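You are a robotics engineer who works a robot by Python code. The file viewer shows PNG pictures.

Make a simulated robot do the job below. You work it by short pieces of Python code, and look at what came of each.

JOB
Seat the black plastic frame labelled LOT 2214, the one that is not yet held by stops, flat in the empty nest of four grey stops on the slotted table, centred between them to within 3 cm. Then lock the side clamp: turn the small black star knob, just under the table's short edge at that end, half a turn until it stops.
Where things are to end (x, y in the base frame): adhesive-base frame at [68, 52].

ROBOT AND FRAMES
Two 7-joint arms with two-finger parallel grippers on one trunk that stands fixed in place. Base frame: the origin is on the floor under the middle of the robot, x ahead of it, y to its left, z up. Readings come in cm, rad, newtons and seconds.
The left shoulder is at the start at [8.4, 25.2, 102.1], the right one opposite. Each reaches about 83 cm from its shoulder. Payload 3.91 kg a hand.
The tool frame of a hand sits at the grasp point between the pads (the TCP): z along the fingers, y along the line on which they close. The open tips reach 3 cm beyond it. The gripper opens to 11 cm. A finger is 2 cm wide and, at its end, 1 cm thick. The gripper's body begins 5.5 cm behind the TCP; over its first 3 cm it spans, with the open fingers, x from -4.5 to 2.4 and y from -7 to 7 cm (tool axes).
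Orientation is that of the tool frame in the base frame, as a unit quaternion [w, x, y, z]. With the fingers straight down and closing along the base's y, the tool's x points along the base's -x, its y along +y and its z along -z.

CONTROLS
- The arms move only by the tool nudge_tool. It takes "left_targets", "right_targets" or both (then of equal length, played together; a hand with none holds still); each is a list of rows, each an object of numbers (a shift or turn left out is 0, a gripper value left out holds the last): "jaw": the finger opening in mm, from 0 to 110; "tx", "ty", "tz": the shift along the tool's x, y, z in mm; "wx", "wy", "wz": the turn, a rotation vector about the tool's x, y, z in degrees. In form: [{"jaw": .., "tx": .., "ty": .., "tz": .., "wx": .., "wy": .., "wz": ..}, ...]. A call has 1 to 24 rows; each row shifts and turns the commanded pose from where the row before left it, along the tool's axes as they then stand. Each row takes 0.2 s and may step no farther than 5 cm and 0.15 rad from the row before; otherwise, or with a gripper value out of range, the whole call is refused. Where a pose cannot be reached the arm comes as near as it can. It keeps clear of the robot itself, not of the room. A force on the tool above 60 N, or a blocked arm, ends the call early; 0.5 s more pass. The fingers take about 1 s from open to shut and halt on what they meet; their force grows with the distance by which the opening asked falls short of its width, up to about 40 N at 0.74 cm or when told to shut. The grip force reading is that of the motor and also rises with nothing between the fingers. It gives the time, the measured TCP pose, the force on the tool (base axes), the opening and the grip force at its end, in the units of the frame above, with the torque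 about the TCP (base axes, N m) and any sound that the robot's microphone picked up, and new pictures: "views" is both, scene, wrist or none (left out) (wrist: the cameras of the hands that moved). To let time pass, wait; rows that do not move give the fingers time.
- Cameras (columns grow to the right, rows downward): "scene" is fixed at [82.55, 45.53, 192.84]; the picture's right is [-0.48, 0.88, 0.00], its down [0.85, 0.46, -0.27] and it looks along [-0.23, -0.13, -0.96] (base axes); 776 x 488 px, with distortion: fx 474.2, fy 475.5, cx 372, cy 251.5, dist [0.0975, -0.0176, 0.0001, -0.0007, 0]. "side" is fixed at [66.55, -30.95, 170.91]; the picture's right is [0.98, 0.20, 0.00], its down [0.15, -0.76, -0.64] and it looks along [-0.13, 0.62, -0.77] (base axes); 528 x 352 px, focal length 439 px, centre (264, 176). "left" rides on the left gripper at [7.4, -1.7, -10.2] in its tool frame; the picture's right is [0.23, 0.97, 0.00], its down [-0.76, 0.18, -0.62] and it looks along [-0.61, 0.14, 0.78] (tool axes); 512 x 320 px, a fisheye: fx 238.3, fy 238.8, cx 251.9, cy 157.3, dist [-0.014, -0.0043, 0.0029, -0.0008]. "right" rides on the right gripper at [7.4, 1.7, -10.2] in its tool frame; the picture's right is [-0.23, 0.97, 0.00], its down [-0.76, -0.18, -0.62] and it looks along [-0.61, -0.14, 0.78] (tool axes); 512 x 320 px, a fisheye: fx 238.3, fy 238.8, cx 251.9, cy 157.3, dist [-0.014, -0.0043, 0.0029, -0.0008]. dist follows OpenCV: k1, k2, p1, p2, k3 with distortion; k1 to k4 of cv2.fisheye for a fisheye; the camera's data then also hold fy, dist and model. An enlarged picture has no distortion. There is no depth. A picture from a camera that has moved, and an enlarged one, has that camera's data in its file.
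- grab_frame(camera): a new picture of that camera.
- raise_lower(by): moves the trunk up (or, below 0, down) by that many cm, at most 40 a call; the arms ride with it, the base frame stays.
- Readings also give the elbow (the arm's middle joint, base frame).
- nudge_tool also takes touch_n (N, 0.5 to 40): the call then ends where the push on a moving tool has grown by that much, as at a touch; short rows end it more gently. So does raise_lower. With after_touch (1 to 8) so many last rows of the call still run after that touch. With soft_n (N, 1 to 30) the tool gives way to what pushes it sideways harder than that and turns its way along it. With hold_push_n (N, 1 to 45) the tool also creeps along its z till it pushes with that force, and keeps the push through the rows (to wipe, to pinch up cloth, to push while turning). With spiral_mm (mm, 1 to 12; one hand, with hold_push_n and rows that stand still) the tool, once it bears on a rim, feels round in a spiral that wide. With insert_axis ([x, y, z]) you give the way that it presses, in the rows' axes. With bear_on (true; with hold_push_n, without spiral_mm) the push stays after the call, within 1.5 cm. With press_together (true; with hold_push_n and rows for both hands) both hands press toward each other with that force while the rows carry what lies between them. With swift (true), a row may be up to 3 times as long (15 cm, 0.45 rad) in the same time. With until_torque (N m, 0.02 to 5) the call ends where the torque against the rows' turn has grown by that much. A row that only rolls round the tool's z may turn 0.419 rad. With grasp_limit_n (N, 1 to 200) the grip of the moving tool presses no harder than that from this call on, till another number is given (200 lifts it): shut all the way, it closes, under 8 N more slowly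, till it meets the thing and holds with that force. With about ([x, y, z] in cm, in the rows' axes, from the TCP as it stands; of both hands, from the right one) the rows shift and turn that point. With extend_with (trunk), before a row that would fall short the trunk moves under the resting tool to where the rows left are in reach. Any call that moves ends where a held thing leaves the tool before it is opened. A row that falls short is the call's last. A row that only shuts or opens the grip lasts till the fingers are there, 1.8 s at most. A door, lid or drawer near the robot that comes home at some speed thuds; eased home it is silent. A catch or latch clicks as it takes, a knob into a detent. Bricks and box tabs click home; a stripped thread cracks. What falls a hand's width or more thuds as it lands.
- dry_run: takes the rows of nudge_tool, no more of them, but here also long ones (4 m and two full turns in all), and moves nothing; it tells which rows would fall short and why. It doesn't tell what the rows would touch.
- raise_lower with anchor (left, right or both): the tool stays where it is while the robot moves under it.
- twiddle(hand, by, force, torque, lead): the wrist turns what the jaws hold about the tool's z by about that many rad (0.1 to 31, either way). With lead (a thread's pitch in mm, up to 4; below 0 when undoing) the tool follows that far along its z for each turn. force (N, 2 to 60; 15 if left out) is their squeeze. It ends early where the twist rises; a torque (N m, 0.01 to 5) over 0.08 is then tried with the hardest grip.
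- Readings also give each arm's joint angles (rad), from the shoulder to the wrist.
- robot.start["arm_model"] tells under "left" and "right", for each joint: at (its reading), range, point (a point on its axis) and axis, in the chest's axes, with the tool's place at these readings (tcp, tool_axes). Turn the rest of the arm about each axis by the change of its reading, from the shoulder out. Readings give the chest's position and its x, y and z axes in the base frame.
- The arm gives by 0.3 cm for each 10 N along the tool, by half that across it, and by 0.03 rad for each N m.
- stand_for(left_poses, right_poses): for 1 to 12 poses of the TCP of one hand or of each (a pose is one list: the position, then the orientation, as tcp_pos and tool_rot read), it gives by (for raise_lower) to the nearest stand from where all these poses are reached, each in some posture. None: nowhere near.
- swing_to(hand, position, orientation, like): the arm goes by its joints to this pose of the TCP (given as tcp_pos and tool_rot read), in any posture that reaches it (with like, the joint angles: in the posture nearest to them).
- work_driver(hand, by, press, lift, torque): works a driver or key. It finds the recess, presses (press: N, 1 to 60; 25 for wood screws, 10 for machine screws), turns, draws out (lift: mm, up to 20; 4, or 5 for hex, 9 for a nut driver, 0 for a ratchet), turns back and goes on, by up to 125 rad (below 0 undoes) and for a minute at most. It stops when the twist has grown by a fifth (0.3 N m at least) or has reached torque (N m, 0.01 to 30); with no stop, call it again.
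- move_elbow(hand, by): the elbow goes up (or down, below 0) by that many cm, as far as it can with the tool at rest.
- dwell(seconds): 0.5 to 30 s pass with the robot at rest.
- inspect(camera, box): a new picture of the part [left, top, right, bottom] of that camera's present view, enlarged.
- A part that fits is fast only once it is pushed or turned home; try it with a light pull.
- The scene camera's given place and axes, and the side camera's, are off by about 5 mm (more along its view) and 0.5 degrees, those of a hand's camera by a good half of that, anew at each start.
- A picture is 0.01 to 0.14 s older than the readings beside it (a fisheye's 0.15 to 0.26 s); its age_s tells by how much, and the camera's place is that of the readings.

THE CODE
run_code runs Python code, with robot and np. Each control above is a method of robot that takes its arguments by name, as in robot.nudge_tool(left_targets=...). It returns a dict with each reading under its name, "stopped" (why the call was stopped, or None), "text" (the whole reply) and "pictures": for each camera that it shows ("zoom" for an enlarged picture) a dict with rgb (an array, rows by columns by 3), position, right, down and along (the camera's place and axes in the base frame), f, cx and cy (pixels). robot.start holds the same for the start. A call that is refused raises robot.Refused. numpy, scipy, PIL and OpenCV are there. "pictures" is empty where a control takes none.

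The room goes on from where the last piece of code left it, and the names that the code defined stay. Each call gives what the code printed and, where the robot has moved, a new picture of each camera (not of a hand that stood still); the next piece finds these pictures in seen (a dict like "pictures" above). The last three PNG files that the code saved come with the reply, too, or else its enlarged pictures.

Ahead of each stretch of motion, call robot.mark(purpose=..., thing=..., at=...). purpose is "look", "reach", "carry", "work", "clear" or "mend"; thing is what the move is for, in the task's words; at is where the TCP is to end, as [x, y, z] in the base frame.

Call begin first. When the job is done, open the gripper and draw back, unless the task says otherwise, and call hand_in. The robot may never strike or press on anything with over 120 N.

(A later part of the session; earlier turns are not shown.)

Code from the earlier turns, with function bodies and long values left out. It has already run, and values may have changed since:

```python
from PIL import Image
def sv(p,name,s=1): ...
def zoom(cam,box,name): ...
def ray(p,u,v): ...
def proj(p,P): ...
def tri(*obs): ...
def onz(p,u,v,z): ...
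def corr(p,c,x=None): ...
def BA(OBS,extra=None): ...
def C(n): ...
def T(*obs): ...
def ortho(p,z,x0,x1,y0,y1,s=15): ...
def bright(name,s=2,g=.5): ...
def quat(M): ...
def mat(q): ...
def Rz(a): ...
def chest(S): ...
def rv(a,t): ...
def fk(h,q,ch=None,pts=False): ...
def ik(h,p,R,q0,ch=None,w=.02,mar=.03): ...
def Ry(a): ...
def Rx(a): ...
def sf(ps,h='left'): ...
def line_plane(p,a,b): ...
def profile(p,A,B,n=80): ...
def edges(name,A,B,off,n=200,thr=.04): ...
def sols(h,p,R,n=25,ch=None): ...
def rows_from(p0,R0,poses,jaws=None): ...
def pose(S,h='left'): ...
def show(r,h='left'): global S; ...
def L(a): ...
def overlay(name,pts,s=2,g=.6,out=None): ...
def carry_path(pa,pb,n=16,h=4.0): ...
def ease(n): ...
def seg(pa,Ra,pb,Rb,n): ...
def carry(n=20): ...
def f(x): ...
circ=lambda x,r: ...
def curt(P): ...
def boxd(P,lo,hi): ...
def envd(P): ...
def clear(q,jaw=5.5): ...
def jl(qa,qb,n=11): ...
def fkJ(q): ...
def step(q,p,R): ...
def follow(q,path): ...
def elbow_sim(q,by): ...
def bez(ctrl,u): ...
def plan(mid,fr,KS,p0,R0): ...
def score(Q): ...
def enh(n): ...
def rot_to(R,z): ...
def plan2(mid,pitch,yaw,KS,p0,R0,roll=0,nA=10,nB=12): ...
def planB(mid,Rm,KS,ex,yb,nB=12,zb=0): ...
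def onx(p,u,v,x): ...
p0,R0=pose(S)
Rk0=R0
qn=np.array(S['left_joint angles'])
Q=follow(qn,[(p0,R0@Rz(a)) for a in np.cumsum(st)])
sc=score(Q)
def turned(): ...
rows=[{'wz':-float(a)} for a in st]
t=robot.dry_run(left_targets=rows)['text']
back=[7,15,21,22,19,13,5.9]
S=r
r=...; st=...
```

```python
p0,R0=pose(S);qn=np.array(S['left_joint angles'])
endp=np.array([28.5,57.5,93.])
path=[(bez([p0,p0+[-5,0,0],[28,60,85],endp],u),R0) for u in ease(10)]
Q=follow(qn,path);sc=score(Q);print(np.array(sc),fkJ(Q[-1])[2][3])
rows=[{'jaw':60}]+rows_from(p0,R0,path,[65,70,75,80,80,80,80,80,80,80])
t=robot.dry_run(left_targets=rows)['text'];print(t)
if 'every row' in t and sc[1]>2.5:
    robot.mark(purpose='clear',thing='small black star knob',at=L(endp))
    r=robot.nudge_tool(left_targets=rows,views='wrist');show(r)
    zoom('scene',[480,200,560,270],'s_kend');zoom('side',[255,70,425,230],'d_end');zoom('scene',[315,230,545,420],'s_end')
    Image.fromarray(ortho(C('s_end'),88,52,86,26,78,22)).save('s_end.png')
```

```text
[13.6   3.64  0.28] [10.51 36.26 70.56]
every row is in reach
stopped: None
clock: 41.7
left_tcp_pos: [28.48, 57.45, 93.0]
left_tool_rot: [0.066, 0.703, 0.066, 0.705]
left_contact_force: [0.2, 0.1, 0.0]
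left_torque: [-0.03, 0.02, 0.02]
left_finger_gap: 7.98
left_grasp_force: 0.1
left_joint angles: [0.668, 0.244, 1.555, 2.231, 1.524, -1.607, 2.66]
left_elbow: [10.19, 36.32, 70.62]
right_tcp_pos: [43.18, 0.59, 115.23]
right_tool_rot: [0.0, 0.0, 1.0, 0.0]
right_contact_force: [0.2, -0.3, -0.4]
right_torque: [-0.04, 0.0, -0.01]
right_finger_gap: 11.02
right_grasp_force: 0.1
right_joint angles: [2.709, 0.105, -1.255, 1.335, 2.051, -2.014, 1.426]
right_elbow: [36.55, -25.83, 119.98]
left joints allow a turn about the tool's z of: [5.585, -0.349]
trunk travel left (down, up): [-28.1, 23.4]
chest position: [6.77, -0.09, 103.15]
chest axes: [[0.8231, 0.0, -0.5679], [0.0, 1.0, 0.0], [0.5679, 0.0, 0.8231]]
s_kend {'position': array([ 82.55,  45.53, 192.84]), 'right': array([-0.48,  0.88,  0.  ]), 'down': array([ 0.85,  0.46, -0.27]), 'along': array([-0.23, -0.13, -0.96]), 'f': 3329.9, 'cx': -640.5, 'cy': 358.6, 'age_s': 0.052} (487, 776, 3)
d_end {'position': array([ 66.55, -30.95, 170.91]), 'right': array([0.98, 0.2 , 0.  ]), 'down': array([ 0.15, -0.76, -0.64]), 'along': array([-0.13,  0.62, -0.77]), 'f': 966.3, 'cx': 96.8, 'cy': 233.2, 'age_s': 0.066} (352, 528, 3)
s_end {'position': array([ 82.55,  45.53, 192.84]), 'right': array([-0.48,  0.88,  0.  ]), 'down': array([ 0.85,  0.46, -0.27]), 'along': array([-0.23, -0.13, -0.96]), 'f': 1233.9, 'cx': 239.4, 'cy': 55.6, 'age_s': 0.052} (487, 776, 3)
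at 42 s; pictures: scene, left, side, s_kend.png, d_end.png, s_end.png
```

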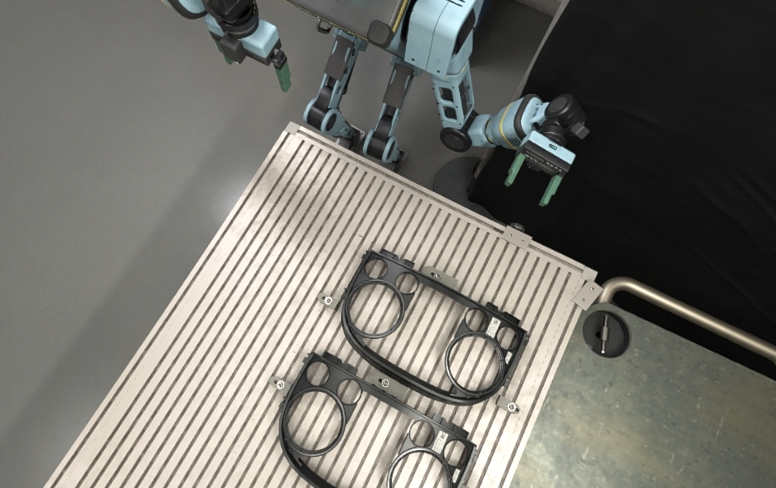

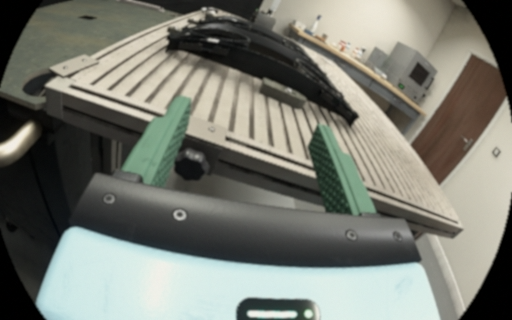

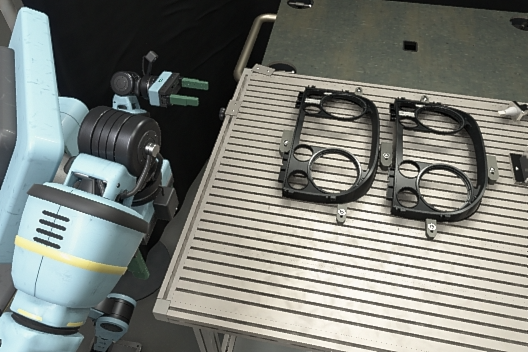

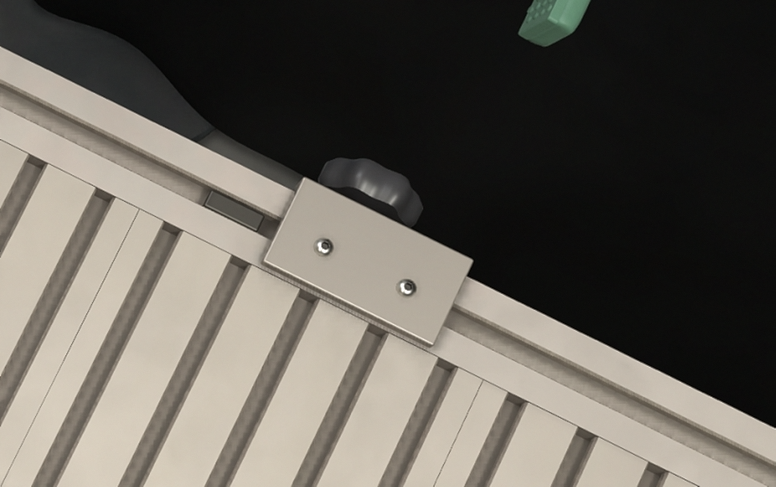

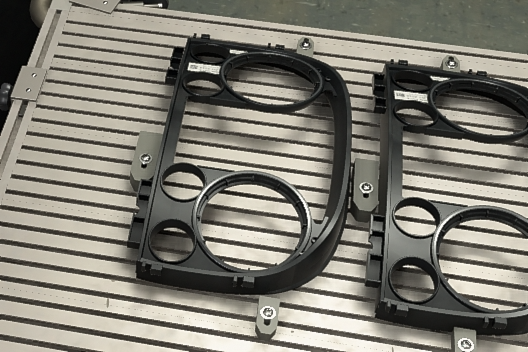

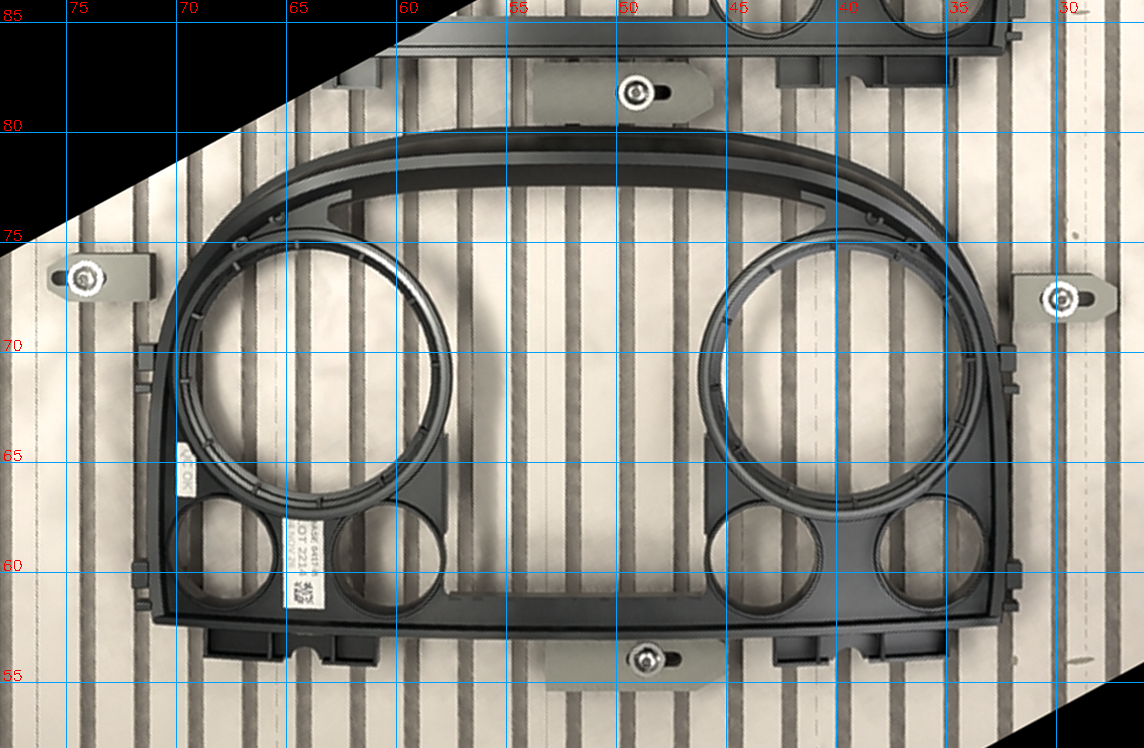

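Request:
hand_in()

```text
Handed in.
```

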